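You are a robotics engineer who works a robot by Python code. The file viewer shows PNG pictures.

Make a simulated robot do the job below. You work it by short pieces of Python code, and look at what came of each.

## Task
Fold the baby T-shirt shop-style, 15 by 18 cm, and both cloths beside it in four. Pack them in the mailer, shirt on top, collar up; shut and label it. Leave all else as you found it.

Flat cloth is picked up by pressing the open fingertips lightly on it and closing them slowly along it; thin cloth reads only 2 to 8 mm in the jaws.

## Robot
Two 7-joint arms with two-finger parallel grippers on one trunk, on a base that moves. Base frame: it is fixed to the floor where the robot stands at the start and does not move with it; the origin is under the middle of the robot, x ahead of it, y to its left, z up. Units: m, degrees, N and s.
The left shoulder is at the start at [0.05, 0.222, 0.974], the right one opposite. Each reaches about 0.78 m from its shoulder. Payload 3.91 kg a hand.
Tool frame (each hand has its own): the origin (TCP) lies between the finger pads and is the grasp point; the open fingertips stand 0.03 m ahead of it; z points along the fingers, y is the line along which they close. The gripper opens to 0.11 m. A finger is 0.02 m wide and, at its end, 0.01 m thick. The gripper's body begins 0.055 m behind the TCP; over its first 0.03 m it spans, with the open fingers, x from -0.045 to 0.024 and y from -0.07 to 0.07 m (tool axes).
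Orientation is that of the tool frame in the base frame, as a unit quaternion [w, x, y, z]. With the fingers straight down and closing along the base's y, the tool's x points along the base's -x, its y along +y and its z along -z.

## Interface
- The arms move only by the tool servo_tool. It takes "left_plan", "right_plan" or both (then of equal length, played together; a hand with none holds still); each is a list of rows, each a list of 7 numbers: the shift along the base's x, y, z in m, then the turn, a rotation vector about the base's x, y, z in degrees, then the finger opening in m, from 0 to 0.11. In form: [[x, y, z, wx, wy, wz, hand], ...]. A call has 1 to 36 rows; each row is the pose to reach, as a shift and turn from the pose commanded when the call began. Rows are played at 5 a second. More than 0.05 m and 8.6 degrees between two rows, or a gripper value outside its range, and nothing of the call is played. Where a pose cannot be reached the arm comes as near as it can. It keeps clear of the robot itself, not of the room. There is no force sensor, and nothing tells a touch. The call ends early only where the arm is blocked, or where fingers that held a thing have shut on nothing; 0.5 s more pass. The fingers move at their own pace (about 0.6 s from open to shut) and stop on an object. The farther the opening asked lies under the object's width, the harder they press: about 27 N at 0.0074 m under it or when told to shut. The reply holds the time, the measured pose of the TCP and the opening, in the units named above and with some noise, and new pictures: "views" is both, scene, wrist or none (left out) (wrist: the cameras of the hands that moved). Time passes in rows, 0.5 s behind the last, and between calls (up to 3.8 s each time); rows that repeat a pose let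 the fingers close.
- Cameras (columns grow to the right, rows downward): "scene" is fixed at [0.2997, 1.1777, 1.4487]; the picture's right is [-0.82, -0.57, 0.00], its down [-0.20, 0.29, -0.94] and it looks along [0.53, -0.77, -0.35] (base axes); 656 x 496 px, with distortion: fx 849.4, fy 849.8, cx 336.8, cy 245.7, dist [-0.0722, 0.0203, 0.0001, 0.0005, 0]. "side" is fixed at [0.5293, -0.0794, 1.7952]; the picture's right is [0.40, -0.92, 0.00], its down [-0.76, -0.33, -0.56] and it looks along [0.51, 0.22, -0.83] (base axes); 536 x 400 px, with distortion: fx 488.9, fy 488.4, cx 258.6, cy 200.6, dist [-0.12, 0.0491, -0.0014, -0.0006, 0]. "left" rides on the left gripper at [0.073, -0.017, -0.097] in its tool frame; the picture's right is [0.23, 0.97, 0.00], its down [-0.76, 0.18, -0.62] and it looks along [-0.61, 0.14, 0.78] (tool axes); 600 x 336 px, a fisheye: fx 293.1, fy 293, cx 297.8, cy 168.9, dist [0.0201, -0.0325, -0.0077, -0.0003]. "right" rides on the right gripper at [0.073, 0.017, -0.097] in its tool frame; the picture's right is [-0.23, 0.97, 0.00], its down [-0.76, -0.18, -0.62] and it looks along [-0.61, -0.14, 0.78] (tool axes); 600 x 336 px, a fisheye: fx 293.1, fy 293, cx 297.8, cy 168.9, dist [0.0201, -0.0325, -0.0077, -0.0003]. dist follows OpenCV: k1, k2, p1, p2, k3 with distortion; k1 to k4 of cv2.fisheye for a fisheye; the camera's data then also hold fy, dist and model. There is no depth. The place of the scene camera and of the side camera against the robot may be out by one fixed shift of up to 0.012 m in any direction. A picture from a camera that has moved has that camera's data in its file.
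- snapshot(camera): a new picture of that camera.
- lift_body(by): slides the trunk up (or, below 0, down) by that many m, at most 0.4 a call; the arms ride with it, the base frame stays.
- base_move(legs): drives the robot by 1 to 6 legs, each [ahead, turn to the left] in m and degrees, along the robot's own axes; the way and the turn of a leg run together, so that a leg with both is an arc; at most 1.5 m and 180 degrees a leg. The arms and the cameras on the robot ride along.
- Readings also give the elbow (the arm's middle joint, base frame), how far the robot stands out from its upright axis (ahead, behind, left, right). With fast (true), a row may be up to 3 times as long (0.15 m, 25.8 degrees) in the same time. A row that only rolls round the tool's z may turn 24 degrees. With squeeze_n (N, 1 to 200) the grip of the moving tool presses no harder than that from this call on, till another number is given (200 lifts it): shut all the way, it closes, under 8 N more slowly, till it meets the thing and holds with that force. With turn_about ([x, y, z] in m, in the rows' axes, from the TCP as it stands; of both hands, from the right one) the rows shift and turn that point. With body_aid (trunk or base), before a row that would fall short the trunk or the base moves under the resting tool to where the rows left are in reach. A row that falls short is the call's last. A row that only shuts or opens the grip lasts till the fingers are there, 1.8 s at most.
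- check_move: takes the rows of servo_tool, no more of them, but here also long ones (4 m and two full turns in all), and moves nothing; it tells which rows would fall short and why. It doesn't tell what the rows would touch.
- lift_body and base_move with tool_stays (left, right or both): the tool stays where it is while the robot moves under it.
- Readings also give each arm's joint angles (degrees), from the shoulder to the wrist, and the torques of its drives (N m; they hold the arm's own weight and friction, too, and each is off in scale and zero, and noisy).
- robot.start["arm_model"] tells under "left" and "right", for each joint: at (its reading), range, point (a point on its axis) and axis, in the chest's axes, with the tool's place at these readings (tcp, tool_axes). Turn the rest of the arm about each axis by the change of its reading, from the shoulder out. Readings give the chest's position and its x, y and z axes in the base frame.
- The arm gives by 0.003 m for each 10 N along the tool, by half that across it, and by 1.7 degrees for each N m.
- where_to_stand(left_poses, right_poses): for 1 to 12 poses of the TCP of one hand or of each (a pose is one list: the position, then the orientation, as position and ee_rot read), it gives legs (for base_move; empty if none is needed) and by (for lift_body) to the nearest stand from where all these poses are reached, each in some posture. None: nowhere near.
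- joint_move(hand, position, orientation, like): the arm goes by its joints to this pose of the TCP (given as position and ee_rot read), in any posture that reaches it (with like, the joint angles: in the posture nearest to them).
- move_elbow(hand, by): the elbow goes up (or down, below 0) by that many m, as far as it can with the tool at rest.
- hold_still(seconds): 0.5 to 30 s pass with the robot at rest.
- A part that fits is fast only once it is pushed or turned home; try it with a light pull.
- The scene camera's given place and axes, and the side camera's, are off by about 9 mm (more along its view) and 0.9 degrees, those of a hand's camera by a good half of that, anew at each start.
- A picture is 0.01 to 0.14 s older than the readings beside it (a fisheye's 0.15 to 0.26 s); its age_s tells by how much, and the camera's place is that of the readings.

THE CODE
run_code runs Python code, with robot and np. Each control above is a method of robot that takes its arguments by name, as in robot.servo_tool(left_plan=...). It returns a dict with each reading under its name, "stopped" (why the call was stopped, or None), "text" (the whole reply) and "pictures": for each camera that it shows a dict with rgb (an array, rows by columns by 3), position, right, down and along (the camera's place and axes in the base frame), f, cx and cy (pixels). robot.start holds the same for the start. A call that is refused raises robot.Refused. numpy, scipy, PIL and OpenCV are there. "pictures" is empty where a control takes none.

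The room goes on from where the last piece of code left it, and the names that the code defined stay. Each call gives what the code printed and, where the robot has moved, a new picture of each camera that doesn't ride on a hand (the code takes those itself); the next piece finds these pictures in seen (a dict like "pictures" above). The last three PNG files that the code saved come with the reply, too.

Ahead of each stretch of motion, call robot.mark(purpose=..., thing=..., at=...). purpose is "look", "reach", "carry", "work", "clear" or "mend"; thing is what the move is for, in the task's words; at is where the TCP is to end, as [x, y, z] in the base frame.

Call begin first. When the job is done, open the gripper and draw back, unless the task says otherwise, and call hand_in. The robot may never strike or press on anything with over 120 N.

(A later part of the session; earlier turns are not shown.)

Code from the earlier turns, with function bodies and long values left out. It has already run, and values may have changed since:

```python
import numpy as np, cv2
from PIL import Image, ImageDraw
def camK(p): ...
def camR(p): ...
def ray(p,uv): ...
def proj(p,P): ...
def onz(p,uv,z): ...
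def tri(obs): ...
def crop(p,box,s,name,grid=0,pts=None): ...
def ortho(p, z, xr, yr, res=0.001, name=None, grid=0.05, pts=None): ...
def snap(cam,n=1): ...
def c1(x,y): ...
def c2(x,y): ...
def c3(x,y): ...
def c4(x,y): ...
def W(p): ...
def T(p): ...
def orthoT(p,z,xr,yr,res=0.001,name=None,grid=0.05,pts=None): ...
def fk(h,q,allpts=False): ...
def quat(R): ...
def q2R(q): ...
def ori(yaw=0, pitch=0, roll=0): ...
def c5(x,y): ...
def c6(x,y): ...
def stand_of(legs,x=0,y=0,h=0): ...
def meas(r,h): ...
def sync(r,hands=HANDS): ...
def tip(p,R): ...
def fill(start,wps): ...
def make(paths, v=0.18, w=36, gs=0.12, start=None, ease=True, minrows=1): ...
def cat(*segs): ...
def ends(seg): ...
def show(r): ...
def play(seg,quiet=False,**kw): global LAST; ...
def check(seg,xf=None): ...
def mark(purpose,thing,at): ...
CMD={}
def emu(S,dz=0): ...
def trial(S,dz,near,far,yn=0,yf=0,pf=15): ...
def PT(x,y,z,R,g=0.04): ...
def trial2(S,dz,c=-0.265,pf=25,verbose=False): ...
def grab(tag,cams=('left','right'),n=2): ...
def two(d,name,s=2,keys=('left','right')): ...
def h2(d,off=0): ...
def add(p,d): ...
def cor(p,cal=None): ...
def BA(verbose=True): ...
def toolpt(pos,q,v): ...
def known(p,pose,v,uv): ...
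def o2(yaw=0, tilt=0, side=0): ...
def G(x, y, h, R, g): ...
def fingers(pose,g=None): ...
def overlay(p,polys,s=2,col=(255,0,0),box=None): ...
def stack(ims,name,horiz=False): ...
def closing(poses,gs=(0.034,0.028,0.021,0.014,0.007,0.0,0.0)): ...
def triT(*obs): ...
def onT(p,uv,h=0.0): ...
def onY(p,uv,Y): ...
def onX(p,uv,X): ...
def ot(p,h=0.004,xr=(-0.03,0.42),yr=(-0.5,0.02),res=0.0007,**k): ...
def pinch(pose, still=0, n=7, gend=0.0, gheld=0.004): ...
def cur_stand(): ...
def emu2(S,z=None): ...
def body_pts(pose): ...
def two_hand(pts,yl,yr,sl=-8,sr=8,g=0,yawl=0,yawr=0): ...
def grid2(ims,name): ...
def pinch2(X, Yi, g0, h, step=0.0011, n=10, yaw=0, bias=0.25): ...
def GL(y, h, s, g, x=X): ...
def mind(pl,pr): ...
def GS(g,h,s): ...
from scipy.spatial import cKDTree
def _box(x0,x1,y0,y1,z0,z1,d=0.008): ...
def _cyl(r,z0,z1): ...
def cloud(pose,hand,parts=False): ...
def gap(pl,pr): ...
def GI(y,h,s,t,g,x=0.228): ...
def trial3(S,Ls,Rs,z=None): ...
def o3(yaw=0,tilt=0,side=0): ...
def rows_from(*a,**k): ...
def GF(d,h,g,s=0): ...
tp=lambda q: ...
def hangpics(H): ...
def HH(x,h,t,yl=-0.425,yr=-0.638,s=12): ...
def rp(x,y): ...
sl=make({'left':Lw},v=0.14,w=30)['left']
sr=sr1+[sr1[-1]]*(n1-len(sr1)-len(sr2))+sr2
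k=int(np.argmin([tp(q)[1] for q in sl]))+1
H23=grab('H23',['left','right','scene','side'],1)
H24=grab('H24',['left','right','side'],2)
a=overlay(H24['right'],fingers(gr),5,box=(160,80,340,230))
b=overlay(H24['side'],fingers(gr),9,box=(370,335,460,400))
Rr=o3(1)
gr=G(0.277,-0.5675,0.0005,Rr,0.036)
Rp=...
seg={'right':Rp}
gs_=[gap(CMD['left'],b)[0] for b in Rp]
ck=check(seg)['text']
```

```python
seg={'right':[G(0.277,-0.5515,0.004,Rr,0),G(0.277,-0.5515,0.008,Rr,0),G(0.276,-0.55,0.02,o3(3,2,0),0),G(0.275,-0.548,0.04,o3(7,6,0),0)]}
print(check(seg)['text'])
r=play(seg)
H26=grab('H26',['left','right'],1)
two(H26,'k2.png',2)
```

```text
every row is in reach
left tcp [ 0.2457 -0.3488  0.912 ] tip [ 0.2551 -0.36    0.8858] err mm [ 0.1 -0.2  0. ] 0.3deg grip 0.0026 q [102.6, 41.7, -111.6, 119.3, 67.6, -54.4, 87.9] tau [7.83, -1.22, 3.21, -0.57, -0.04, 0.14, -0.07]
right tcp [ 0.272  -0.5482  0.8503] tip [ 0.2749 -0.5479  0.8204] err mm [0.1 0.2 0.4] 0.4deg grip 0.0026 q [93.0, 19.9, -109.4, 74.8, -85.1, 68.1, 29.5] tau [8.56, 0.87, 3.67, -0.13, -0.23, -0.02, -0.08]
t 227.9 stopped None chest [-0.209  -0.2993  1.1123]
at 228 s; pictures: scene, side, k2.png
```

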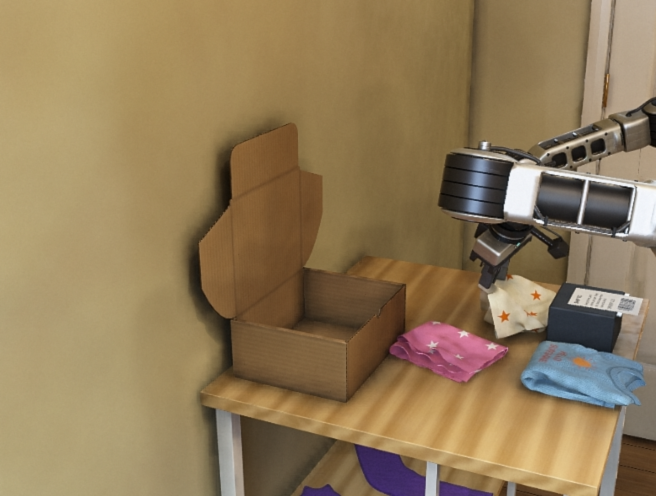

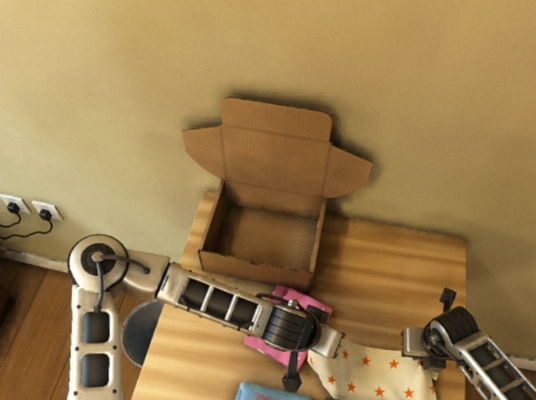

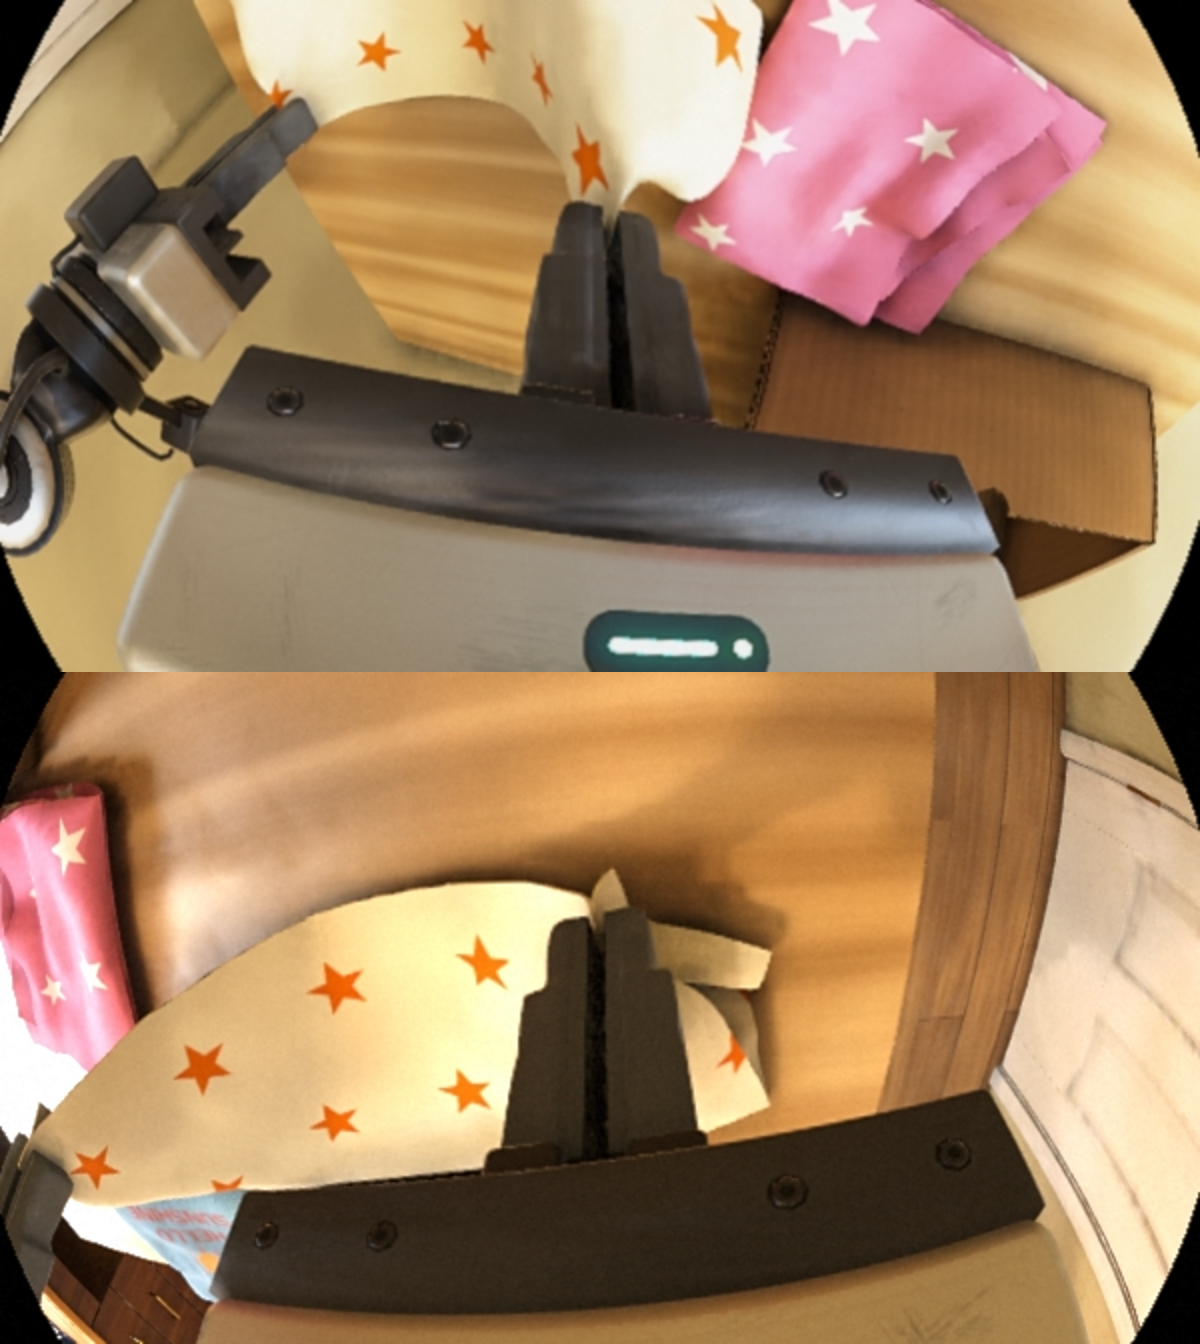

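```python
l0=(CMD['left'][0],CMD['left'][1],0.02); l1=(CMD['left'][0],CMD['left'][1],0.036)
sl=[l0,l1]+make({'left':[G(0.25,-0.33,0.125,o2(-15,18,-14),0.036),G(0.24,-0.2,0.13,o2(0,5,-8),0.036)]},v=0.14,w=30,start={'left':l1})['left']
sr=make({'right':[G(0.27,-0.54,0.12,o3(20,20,3),0),G(0.26,-0.49,0.25,o3(42,36,6),0),G(0.25,-0.42,0.365,o3(58,44,6),0)]},v=0.13,w=30)['right']
m=max(len(sl),len(sr)); sl+=[sl[-1]]*(m-len(sl)); sr+=[sr[-1]]*(m-len(sr)); seg={'left':sl,'right':sr}
gs_=[gap(a,b)[0] for a,b in zip(sl,sr)]; ck=check(seg)['text']; print(m,min(gs_),ck)
if min(gs_)>0.02 and ck.startswith('every'):
    mark('mend','cream cloth',[0.24,-0.44,1.17])
    r=play(seg)
    H27=grab('H27',['left','right','scene','side'],1)
    crop(H27['scene'],(430,80,580,350),4,'k1.png',grid=10); two(H27,'k2.png',2)
```

```text
15 0.1113 every row is in reach
left tcp [ 0.2371 -0.1963  0.9429] tip [ 0.2398 -0.2005  0.9133] err mm [-0.2 -0.5 -0.5] 0.1deg grip 0.0366 q [112.3, 63.7, -112.4, 121.6, 94.5, -74.0, 74.5] tau [6.19, -2.54, 2.86, -1.04, 0.2, 0.09, -0.11]
right tcp [ 0.241  -0.4388  1.174 ] tip [ 0.2501 -0.4199  1.1525] err mm [0.1 0.1 0.6] 0.2deg grip 0.0026 q [108.8, 28.7, -79.2, 84.9, -58.5, 69.3, -13.0] tau [7.67, 1.06, 4.14, -0.09, -0.05, -0.54, -0.07]
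t 231.3 stopped None chest [-0.209  -0.2993  1.1131]
at 235 s; pictures: scene, side, k1.png, k2.png
```

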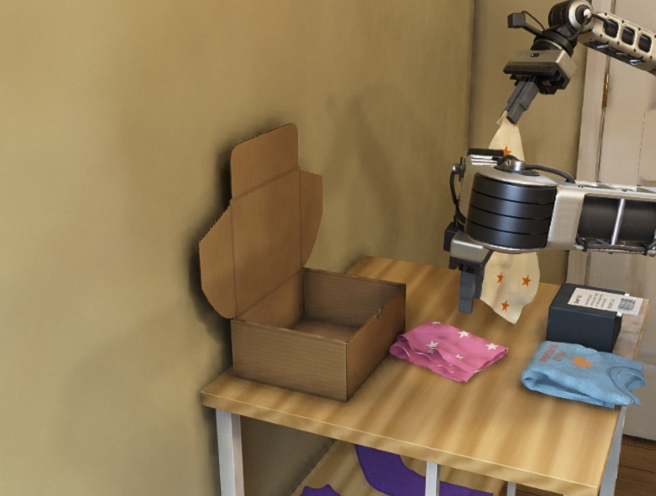

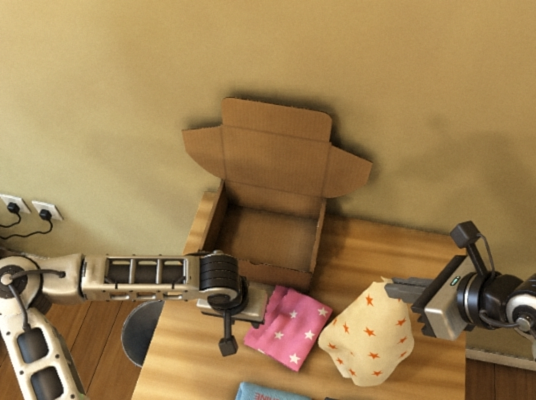

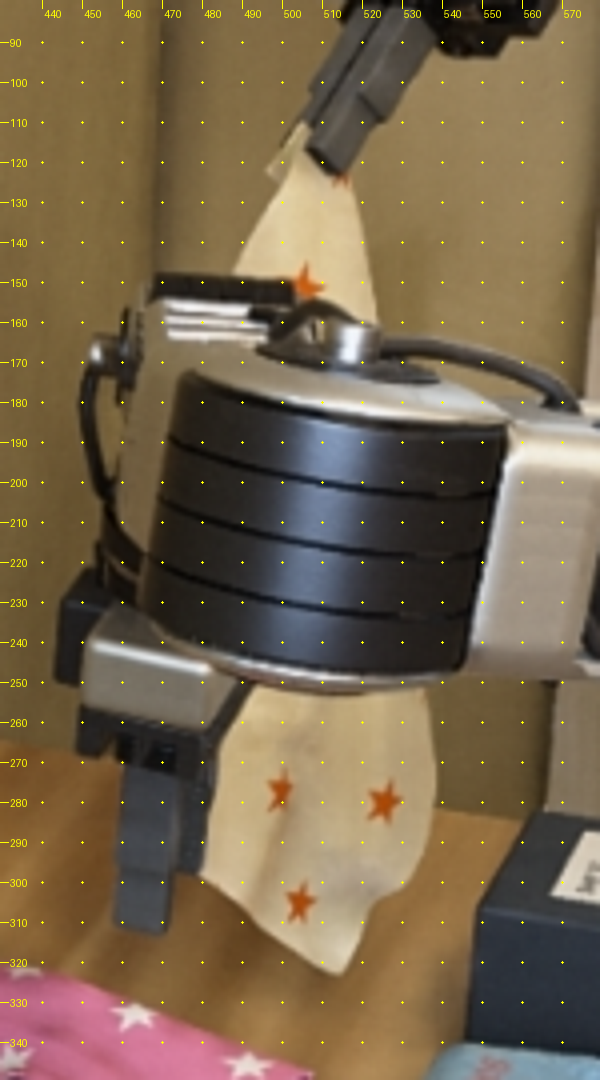

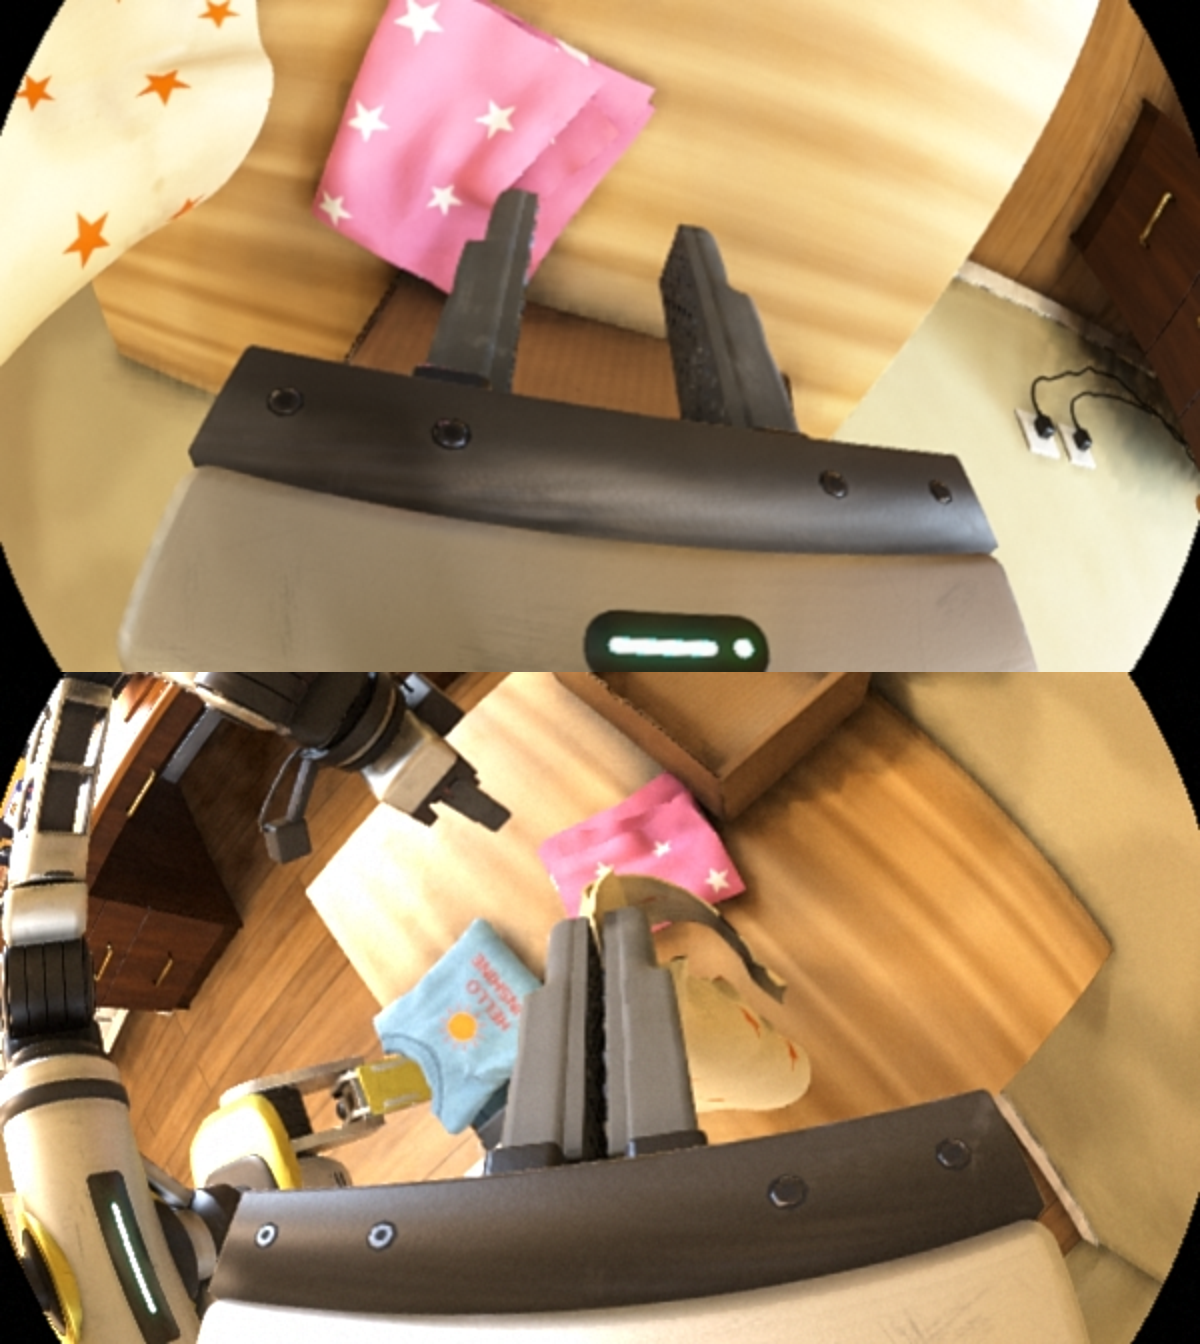

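```python
H27=grab('H27b',['left','right','scene','side'],2)
crop(H27['right'],(270,80,430,240),6,'k1.png',grid=10); crop(H27['side'],(300,265,430,400),7,'k2.png',grid=10)
for h in (0.08,0.10,0.12): print(h,onT(H27['right'],(391,163),h),onT(H27['right'],(355,118),h+0.02))
print('C4',triT((H27['right'],(342,143)),(H27['scene'],(514.5,322.5))))
```

```text
0.08 [ 0.2993 -0.4568  0.859 ] [ 0.3042 -0.3747  0.879 ]
0.1 [ 0.2975 -0.4571  0.879 ] [ 0.3022 -0.3789  0.899 ]
0.12 [ 0.2958 -0.4574  0.899 ] [ 0.3001 -0.3831  0.919 ]
C4 (array([ 0.2372, -0.3811,  0.8055]), array([29.6, 29.6]))
at 239 s; pictures: k1.png, k2.png
```

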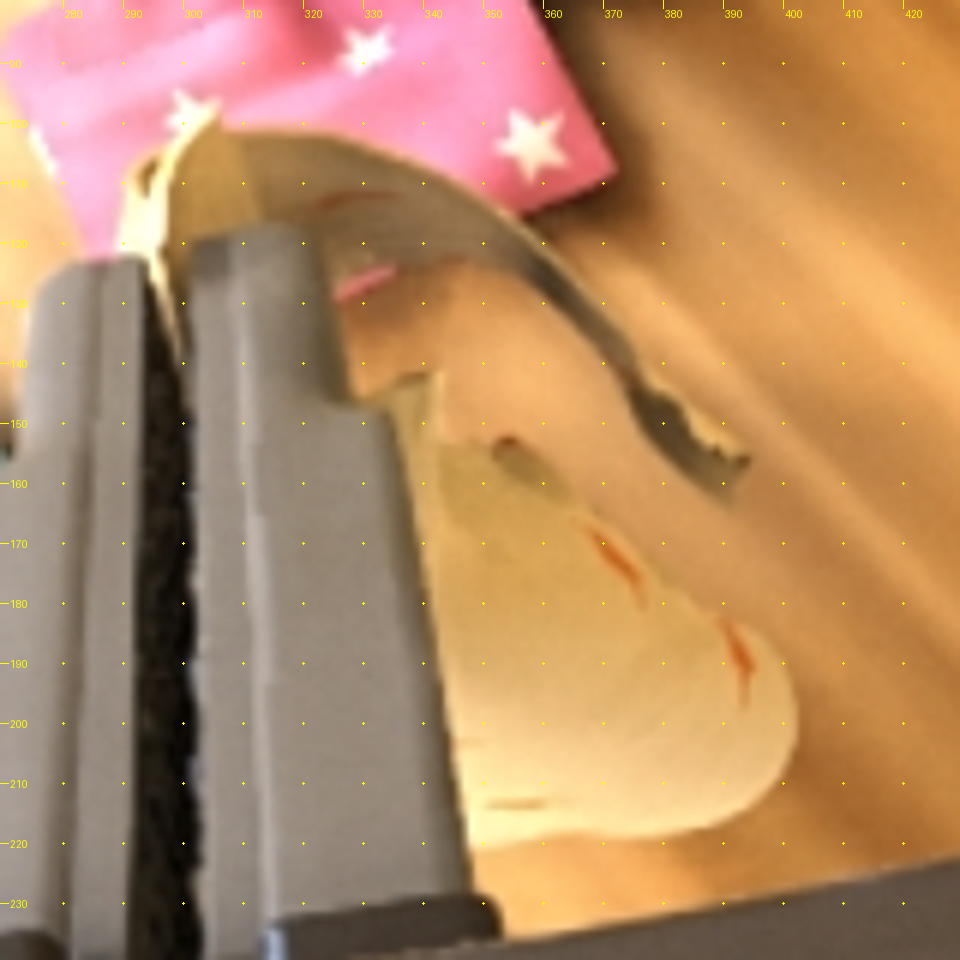

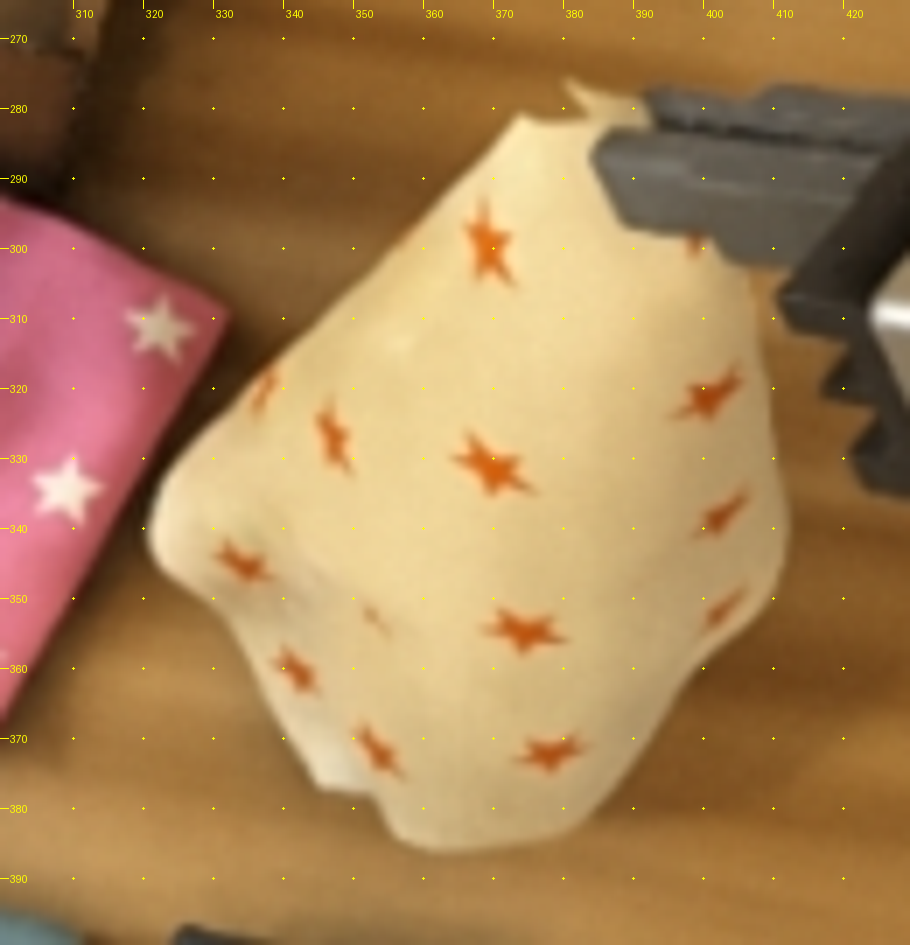

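```python
Rw=[G(0.29,-0.43,0.39,o3(15,44,6),0),G(0.325,-0.43,0.40,o3(-30,44,6),0)]
Lw=[G(0.21,-0.29,0.16,o2(0,28,-4),0.04),G(0.18,-0.43,0.19,o2(0,58,0),0.04)]
seg=make({'left':Lw,'right':Rw},v=0.12,w=28)
gs_=[gap(a,b)[0] for a,b in zip(seg['left'],seg['right'])]; ck=check(seg)['text']; print(len(gs_),min(gs_),ck)
DISP=_box(0.0,0.145,-0.49,-0.378,0.779,0.853,0.006); DT=cKDTree(DISP)
def dgap(q,h): return round(float(DT.query(cloud(q,h))[0].min()),3)
print([dgap(q,'left') for q in seg['left']])
s2={'left':seg['left']+[G(0.30,-0.48,0.135,o2(0,60,0),0.04)],'right':seg['right']+[seg['right'][-1]]}
print(check(s2)['text'],dgap(s2['left'][-1],'left'))
```

```text
17 0.1247 every row is in reach
[0.18, 0.172, 0.163, 0.154, 0.146, 0.138, 0.13, 0.123, 0.117, 0.113, 0.111, 0.111, 0.113, 0.114, 0.115, 0.109, 0.106]
every row is in reach 0.047
at 239 s; pictures: scene, side
```

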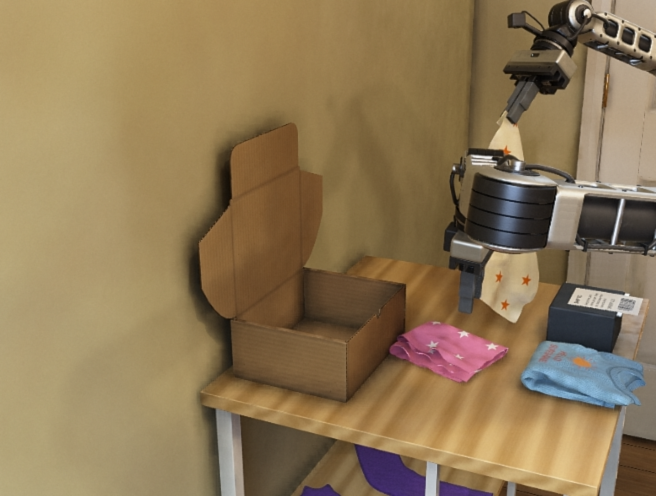

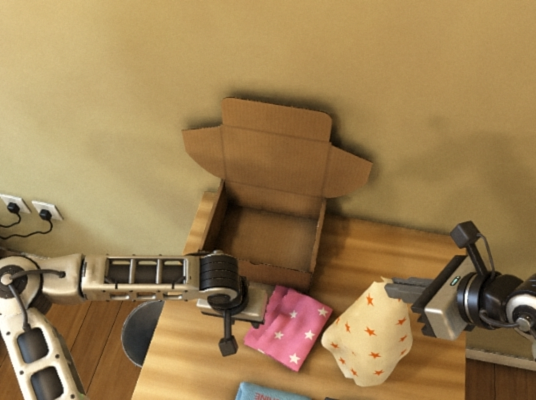

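```python
mark('reach','cream cloth',[0.155,-0.43,0.99])
r=play(seg)
H28=grab('H28',['left','right','scene','side'],1)
crop(H28['scene'],(410,60,580,340),4,'k1.png',grid=10); two(H28,'k2.png',2)
```

```text
left tcp [ 0.1536 -0.4312  0.9929] tip [ 0.179  -0.4312  0.9769] err mm [-1.  -1.2 -0.5] 0.2deg grip 0.0394 q [116.5, -6.0, -110.2, 117.2, 65.8, -102.1, 139.3] tau [6.5, 1.24, 1.78, -2.02, -0.24, -0.59, -0.17]
right tcp [ 0.3057 -0.4213  1.2086] tip [ 0.3249 -0.4299  1.1871] err mm [-0.1  0.2  0.2] 0.1deg grip 0.0024 q [134.1, -0.6, -105.0, 70.6, -86.4, 79.8, 83.6] tau [6.1, 3.29, 1.32, -2.65, -0.89, 0.02, -0.03]
t 243.3 stopped None chest [-0.2091 -0.2994  1.113 ]
at 247 s; pictures: scene, side, k1.png, k2.png
```

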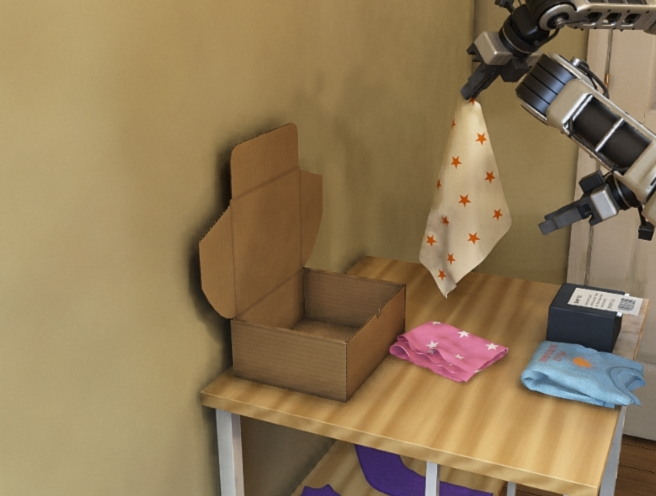

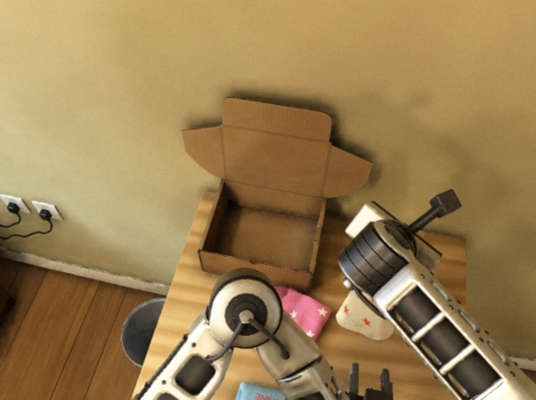

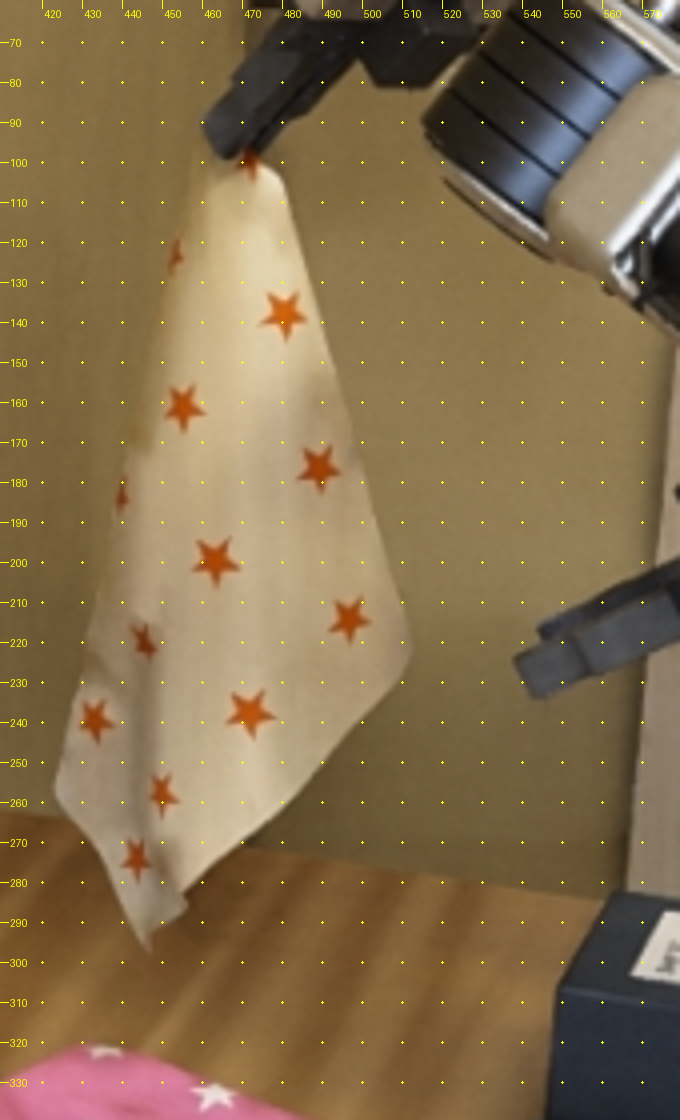

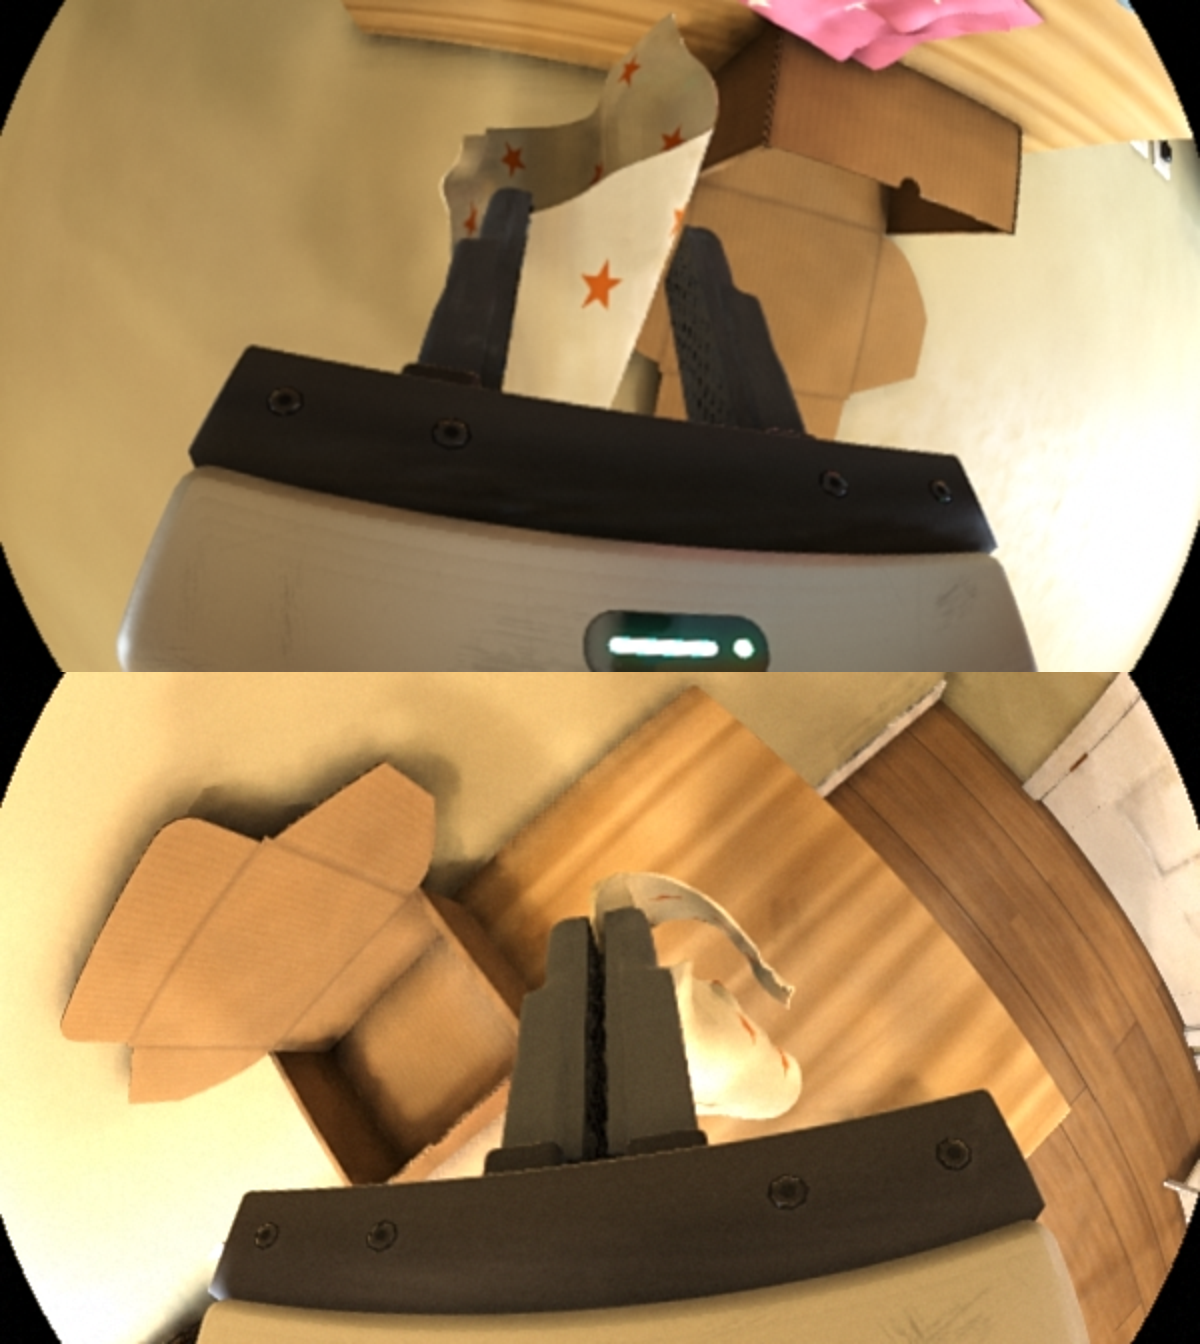

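```python
Ha=grab('H28a',['left','right','scene'],1); Hb=grab('H28b',['left','right'],1)
crop(Ha['left'],(200,0,380,170),6,'k1.png',grid=10); crop(Ha['right'],(310,90,420,235),7,'k2.png',grid=10)
print([np.abs(Ha[c]['rgb'].astype(int)-H28[c]['rgb']).mean() for c in('left','right')])
print('C1',triT((Ha['left'],(232,68)),(Ha['right'],(394,167))))
print('C4',triT((Ha['left'],(336,7)),(Ha['scene'],(446.5,297))))
print('star near panel',triT((Ha['left'],(300.5,143)),(Ha['right'],(392,195))))
```

```text
[np.float64(9.364039351851853), np.float64(2.3595188492063492)]
C1 (array([ 0.2824, -0.4813,  0.9367]), array([4.7, 4.7]))
C4 (array([ 0.336 , -0.3946,  0.8288]), array([1.4, 1.4]))
star near panel (array([ 0.2577, -0.4337,  0.9914]), array([16., 16.]))
at 248 s; pictures: k1.png, k2.png
```

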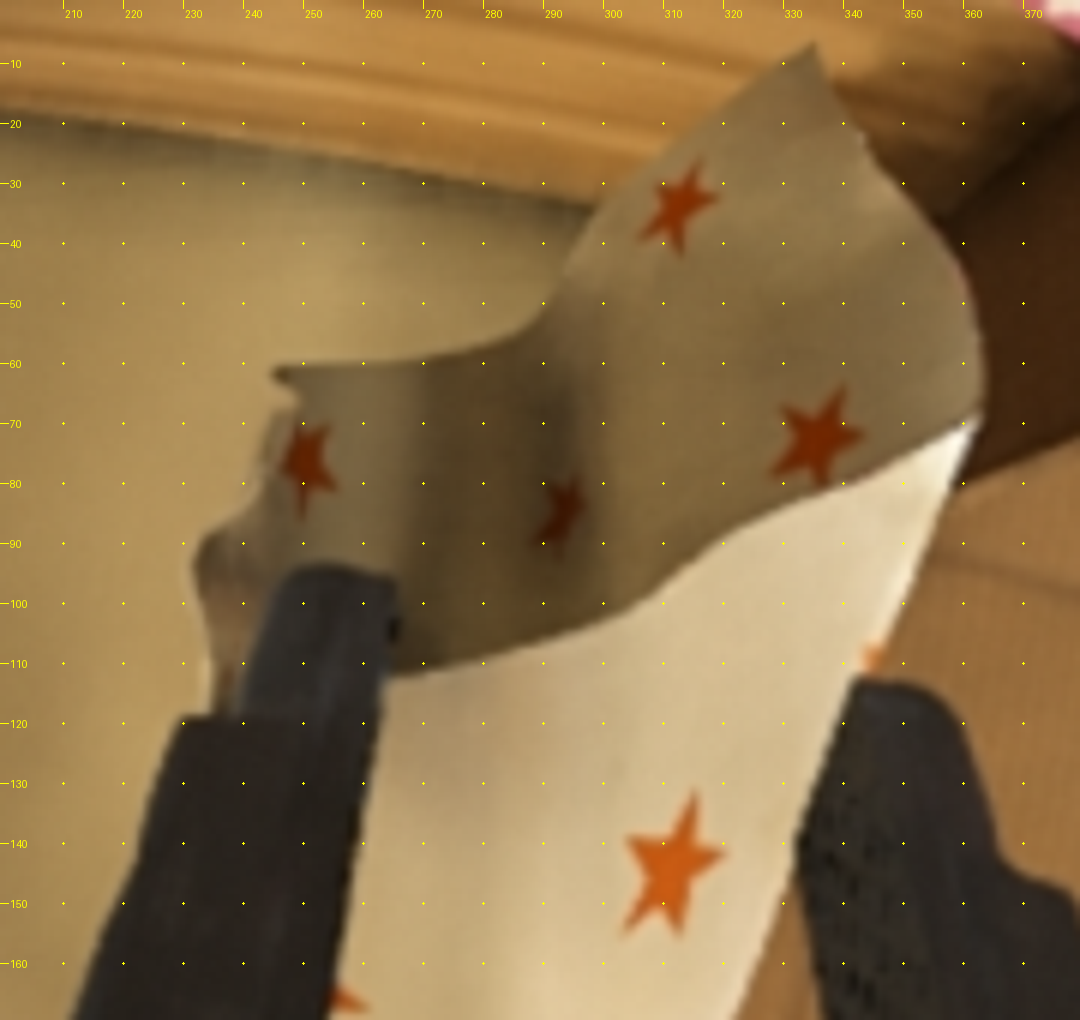

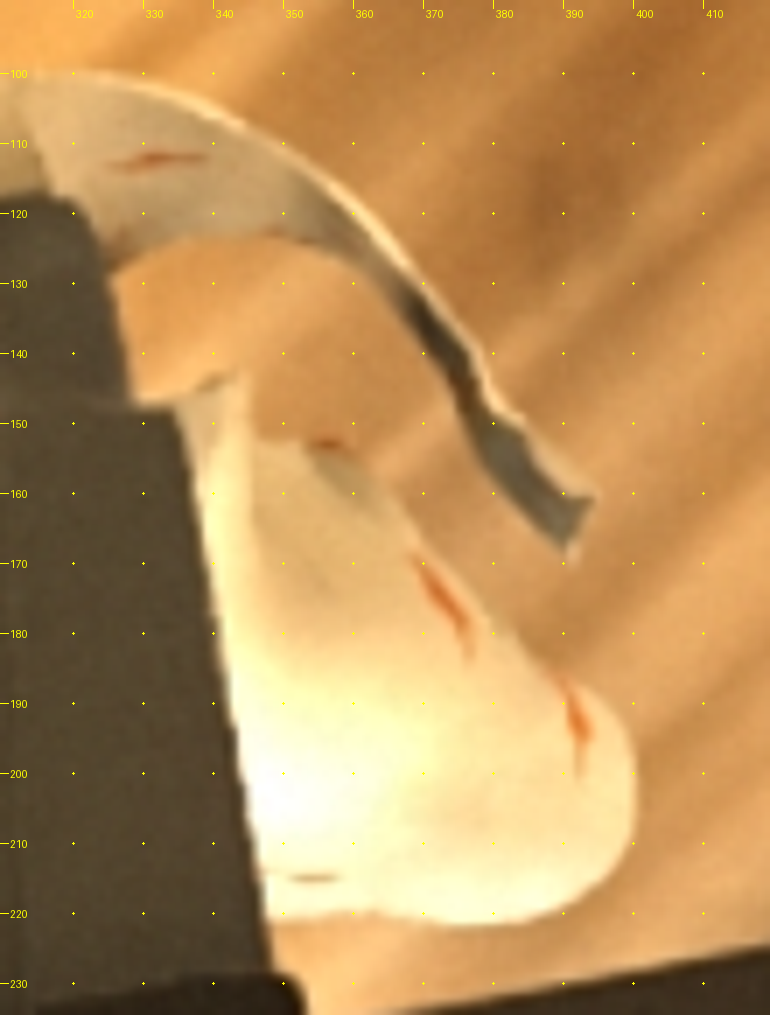

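```python
print('C1',triT((Ha['left'],(244.5,62)),(Ha['right'],(391,169))))
print('C1',triT((H28['left'],(232,68)),(H28['right'],(394,167))))
print('crease',triT((Ha['left'],(231.5,93)),(Ha['right'],(394.5,160.5))))
for uv in ((360,126),(375,150),(391,169)): print('panel',onT(Ha['right'],uv,0.15))
for uv in ((345,143),(357,153),(380,180),(400,200),(385,221),(350,220)): print('near',onT(Ha['right'],uv,0.19))
Hc=grab('H28c',['left','right'],1); Hd=grab('H28d',['left'],1)
stack([Image.fromarray(x['left']['rgb']).crop((200,0,380,170)).resize((450,425)) for x in (Hb,Hc,Hd)],'k1.png',True)
```

```text
C1 (array([ 0.2834, -0.4743,  0.9294]), array([2., 2.]))
C1 (array([ 0.2824, -0.4813,  0.9367]), array([4.7, 4.7]))
crease (array([ 0.2886, -0.4816,  0.9584]), array([1.1, 1.1]))
panel [ 0.3561 -0.4788  0.929 ]
panel [ 0.3174 -0.4725  0.929 ]
panel [ 0.2836 -0.4723  0.929 ]
near [ 0.345 -0.447  0.969]
near [ 0.3257 -0.4502  0.969 ]
near [ 0.282  -0.4503  0.969 ]
near [ 0.2475 -0.4537  0.969 ]
near [ 0.2393 -0.4234  0.969 ]
near [ 0.2676 -0.3907  0.969 ]
at 248 s; pictures: k1.png
```

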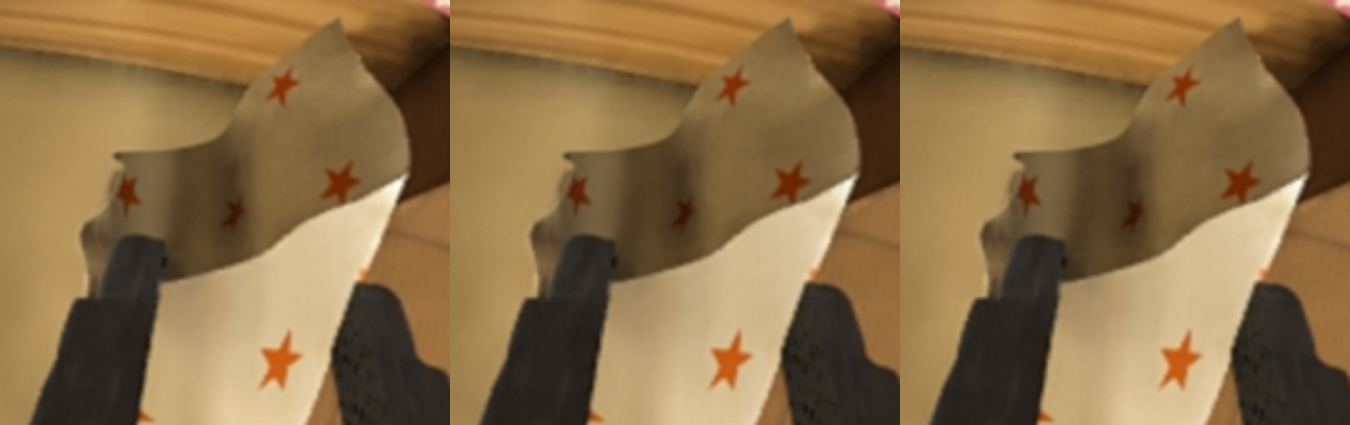

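```python
def P3(x,y,z,R,g): return (tip([x,y,z],R),R,g)
Rc=o2(0,64,0)
Lw=[P3(0.215,-0.478,0.958,o2(0,62,0),0.036),P3(0.262,-0.483,0.946,Rc,0.034),P3(0.307,-0.479,0.936,Rc,0.034)]
seg=make({'left':Lw},v=0.09,w=28)
gs_=[gap(a,CMD['right'])[0] for a in seg['left']]; ck=check(seg)['text']; print(len(gs_),min(gs_),min(dgap(q,'left') for q in seg['left']),ck)
if ck.startswith('every'):
    mark('reach','cream cloth',[0.28,-0.479,0.949])
    r=play(seg)
    H29=grab('H29',['left','right','scene'],1)
    crop(H29['scene'],(410,160,580,320),6,'k1.png',grid=10); two(H29,'k2.png',2)
```

```text
10 0.1705 0.051 every row is in reach
left tcp [ 0.28   -0.4792  0.9488] tip [ 0.3069 -0.4793  0.9355] err mm [-0.  -0.2 -0.4] 0.3deg grip 0.0335 q [107.0, -6.7, -122.5, 92.6, 49.3, -88.0, 127.1] tau [8.86, 0.8, 1.72, -1.82, -0.51, -0.34, -0.04]
right tcp [ 0.3057 -0.4214  1.2085] tip [ 0.3249 -0.4299  1.187 ] err mm [-0.1  0.1  0.1] 0.1deg grip 0.0024 q [134.1, -0.5, -104.9, 70.5, -86.3, 79.8, 83.4] tau [7.37, 3.76, 2.38, -2.36, -0.94, -0.06, -0.02]
t 250.2 stopped None chest [-0.2091 -0.2994  1.1119]
at 252 s; pictures: scene, side, k1.png, k2.png
```

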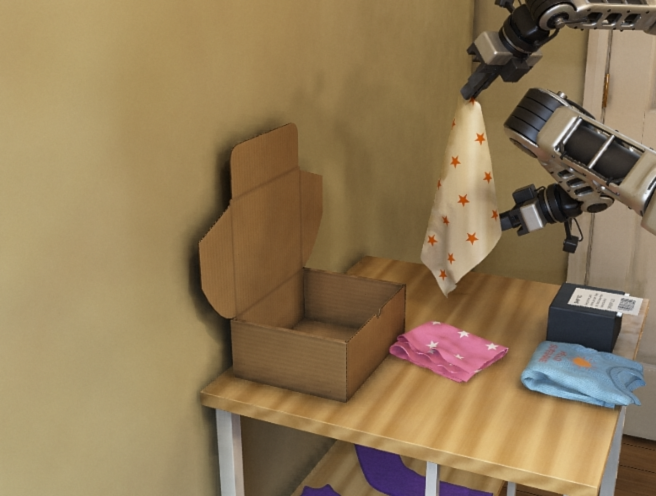

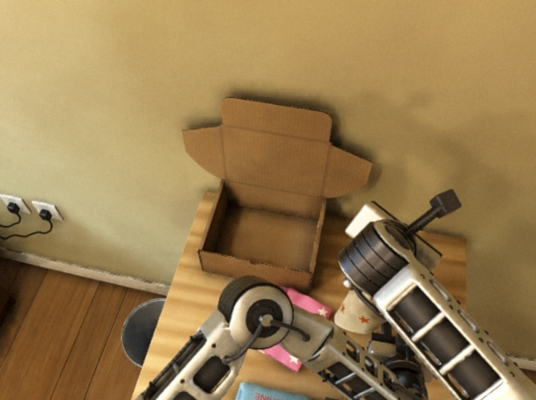

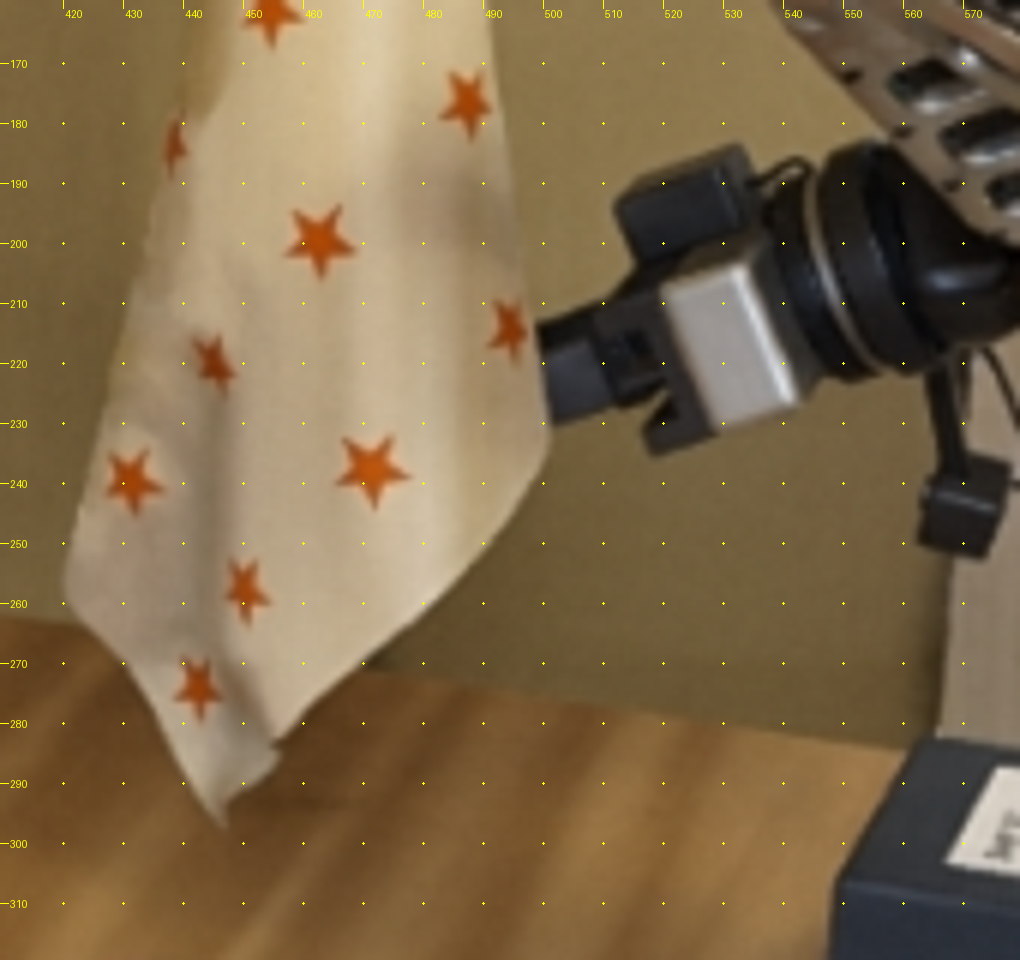

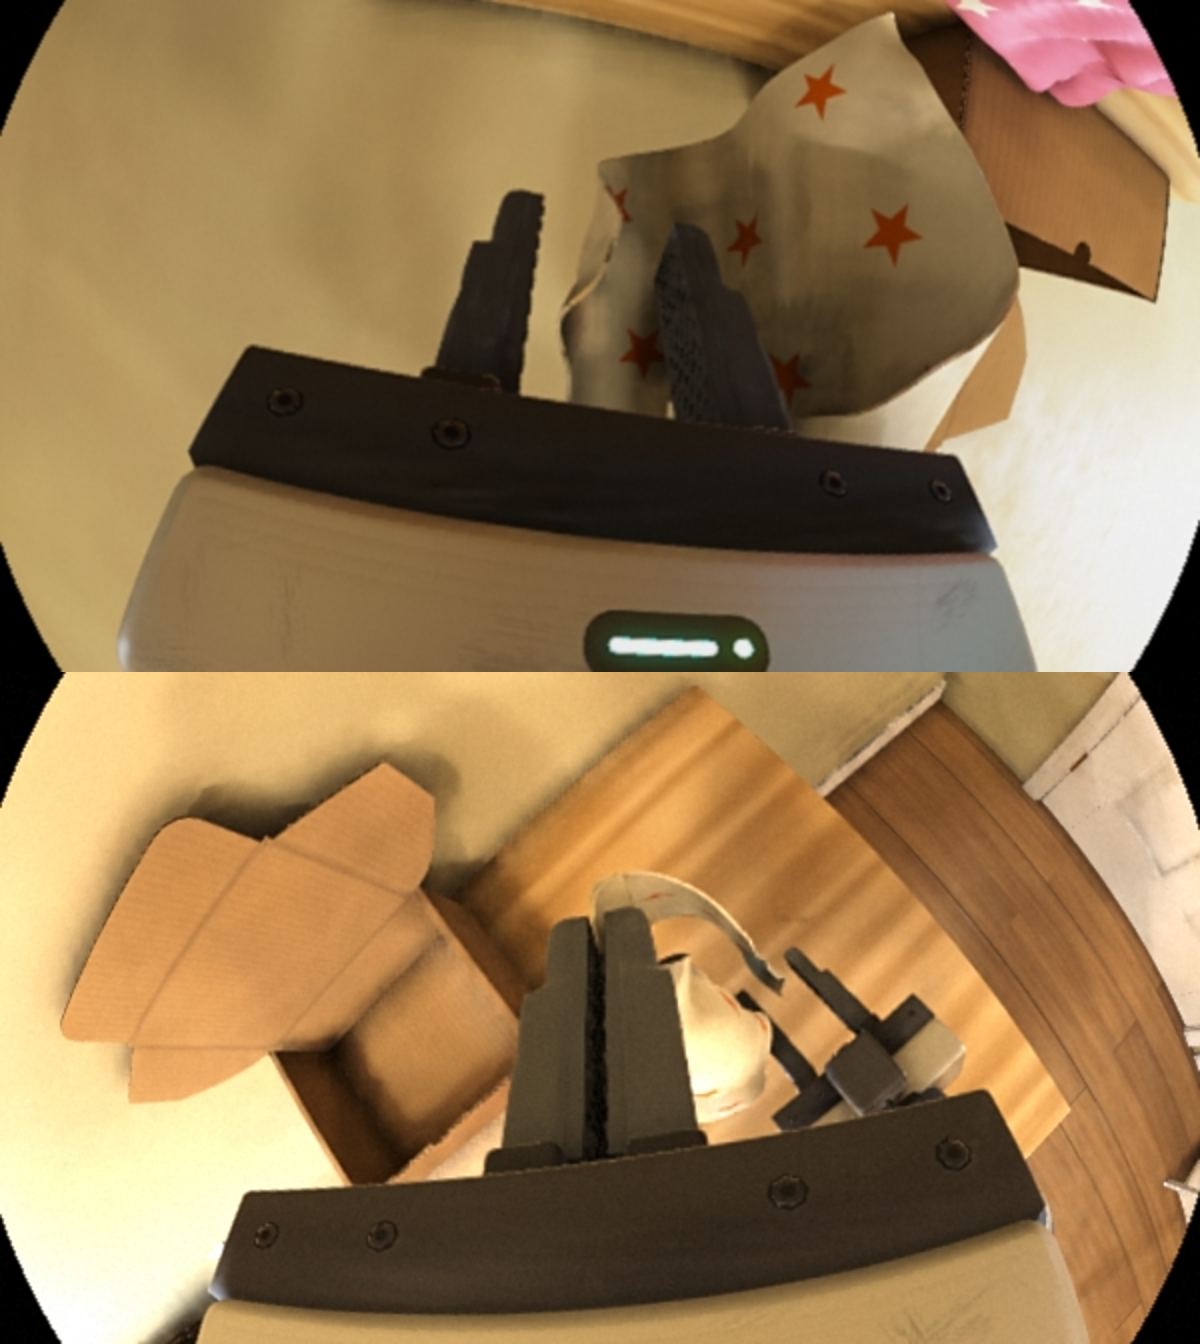

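```python
c,e=triT((H29['left'],(299,81)),(H29['right'],(390.5,161))); print(c,e)
c2,e=triT((H29['left'],(281,158)),(H29['right'],(392,152))); print(c2,e)
p,R,_=CMD['left']; print('tool coords',R.T@(c-p),R.T@(c2-p))
crop(H29['right'],(330,100,490,240),6,'k1.png',grid=10)
```

```text
[ 0.2928 -0.483   0.9178] [3.1 3.1]
[ 0.299  -0.4859  0.9577] [0.8 0.8]
tool coords [ 0.0226 -0.004   0.0252] [-0.016  -0.0069  0.0133]
at 252 s; pictures: k1.png
```

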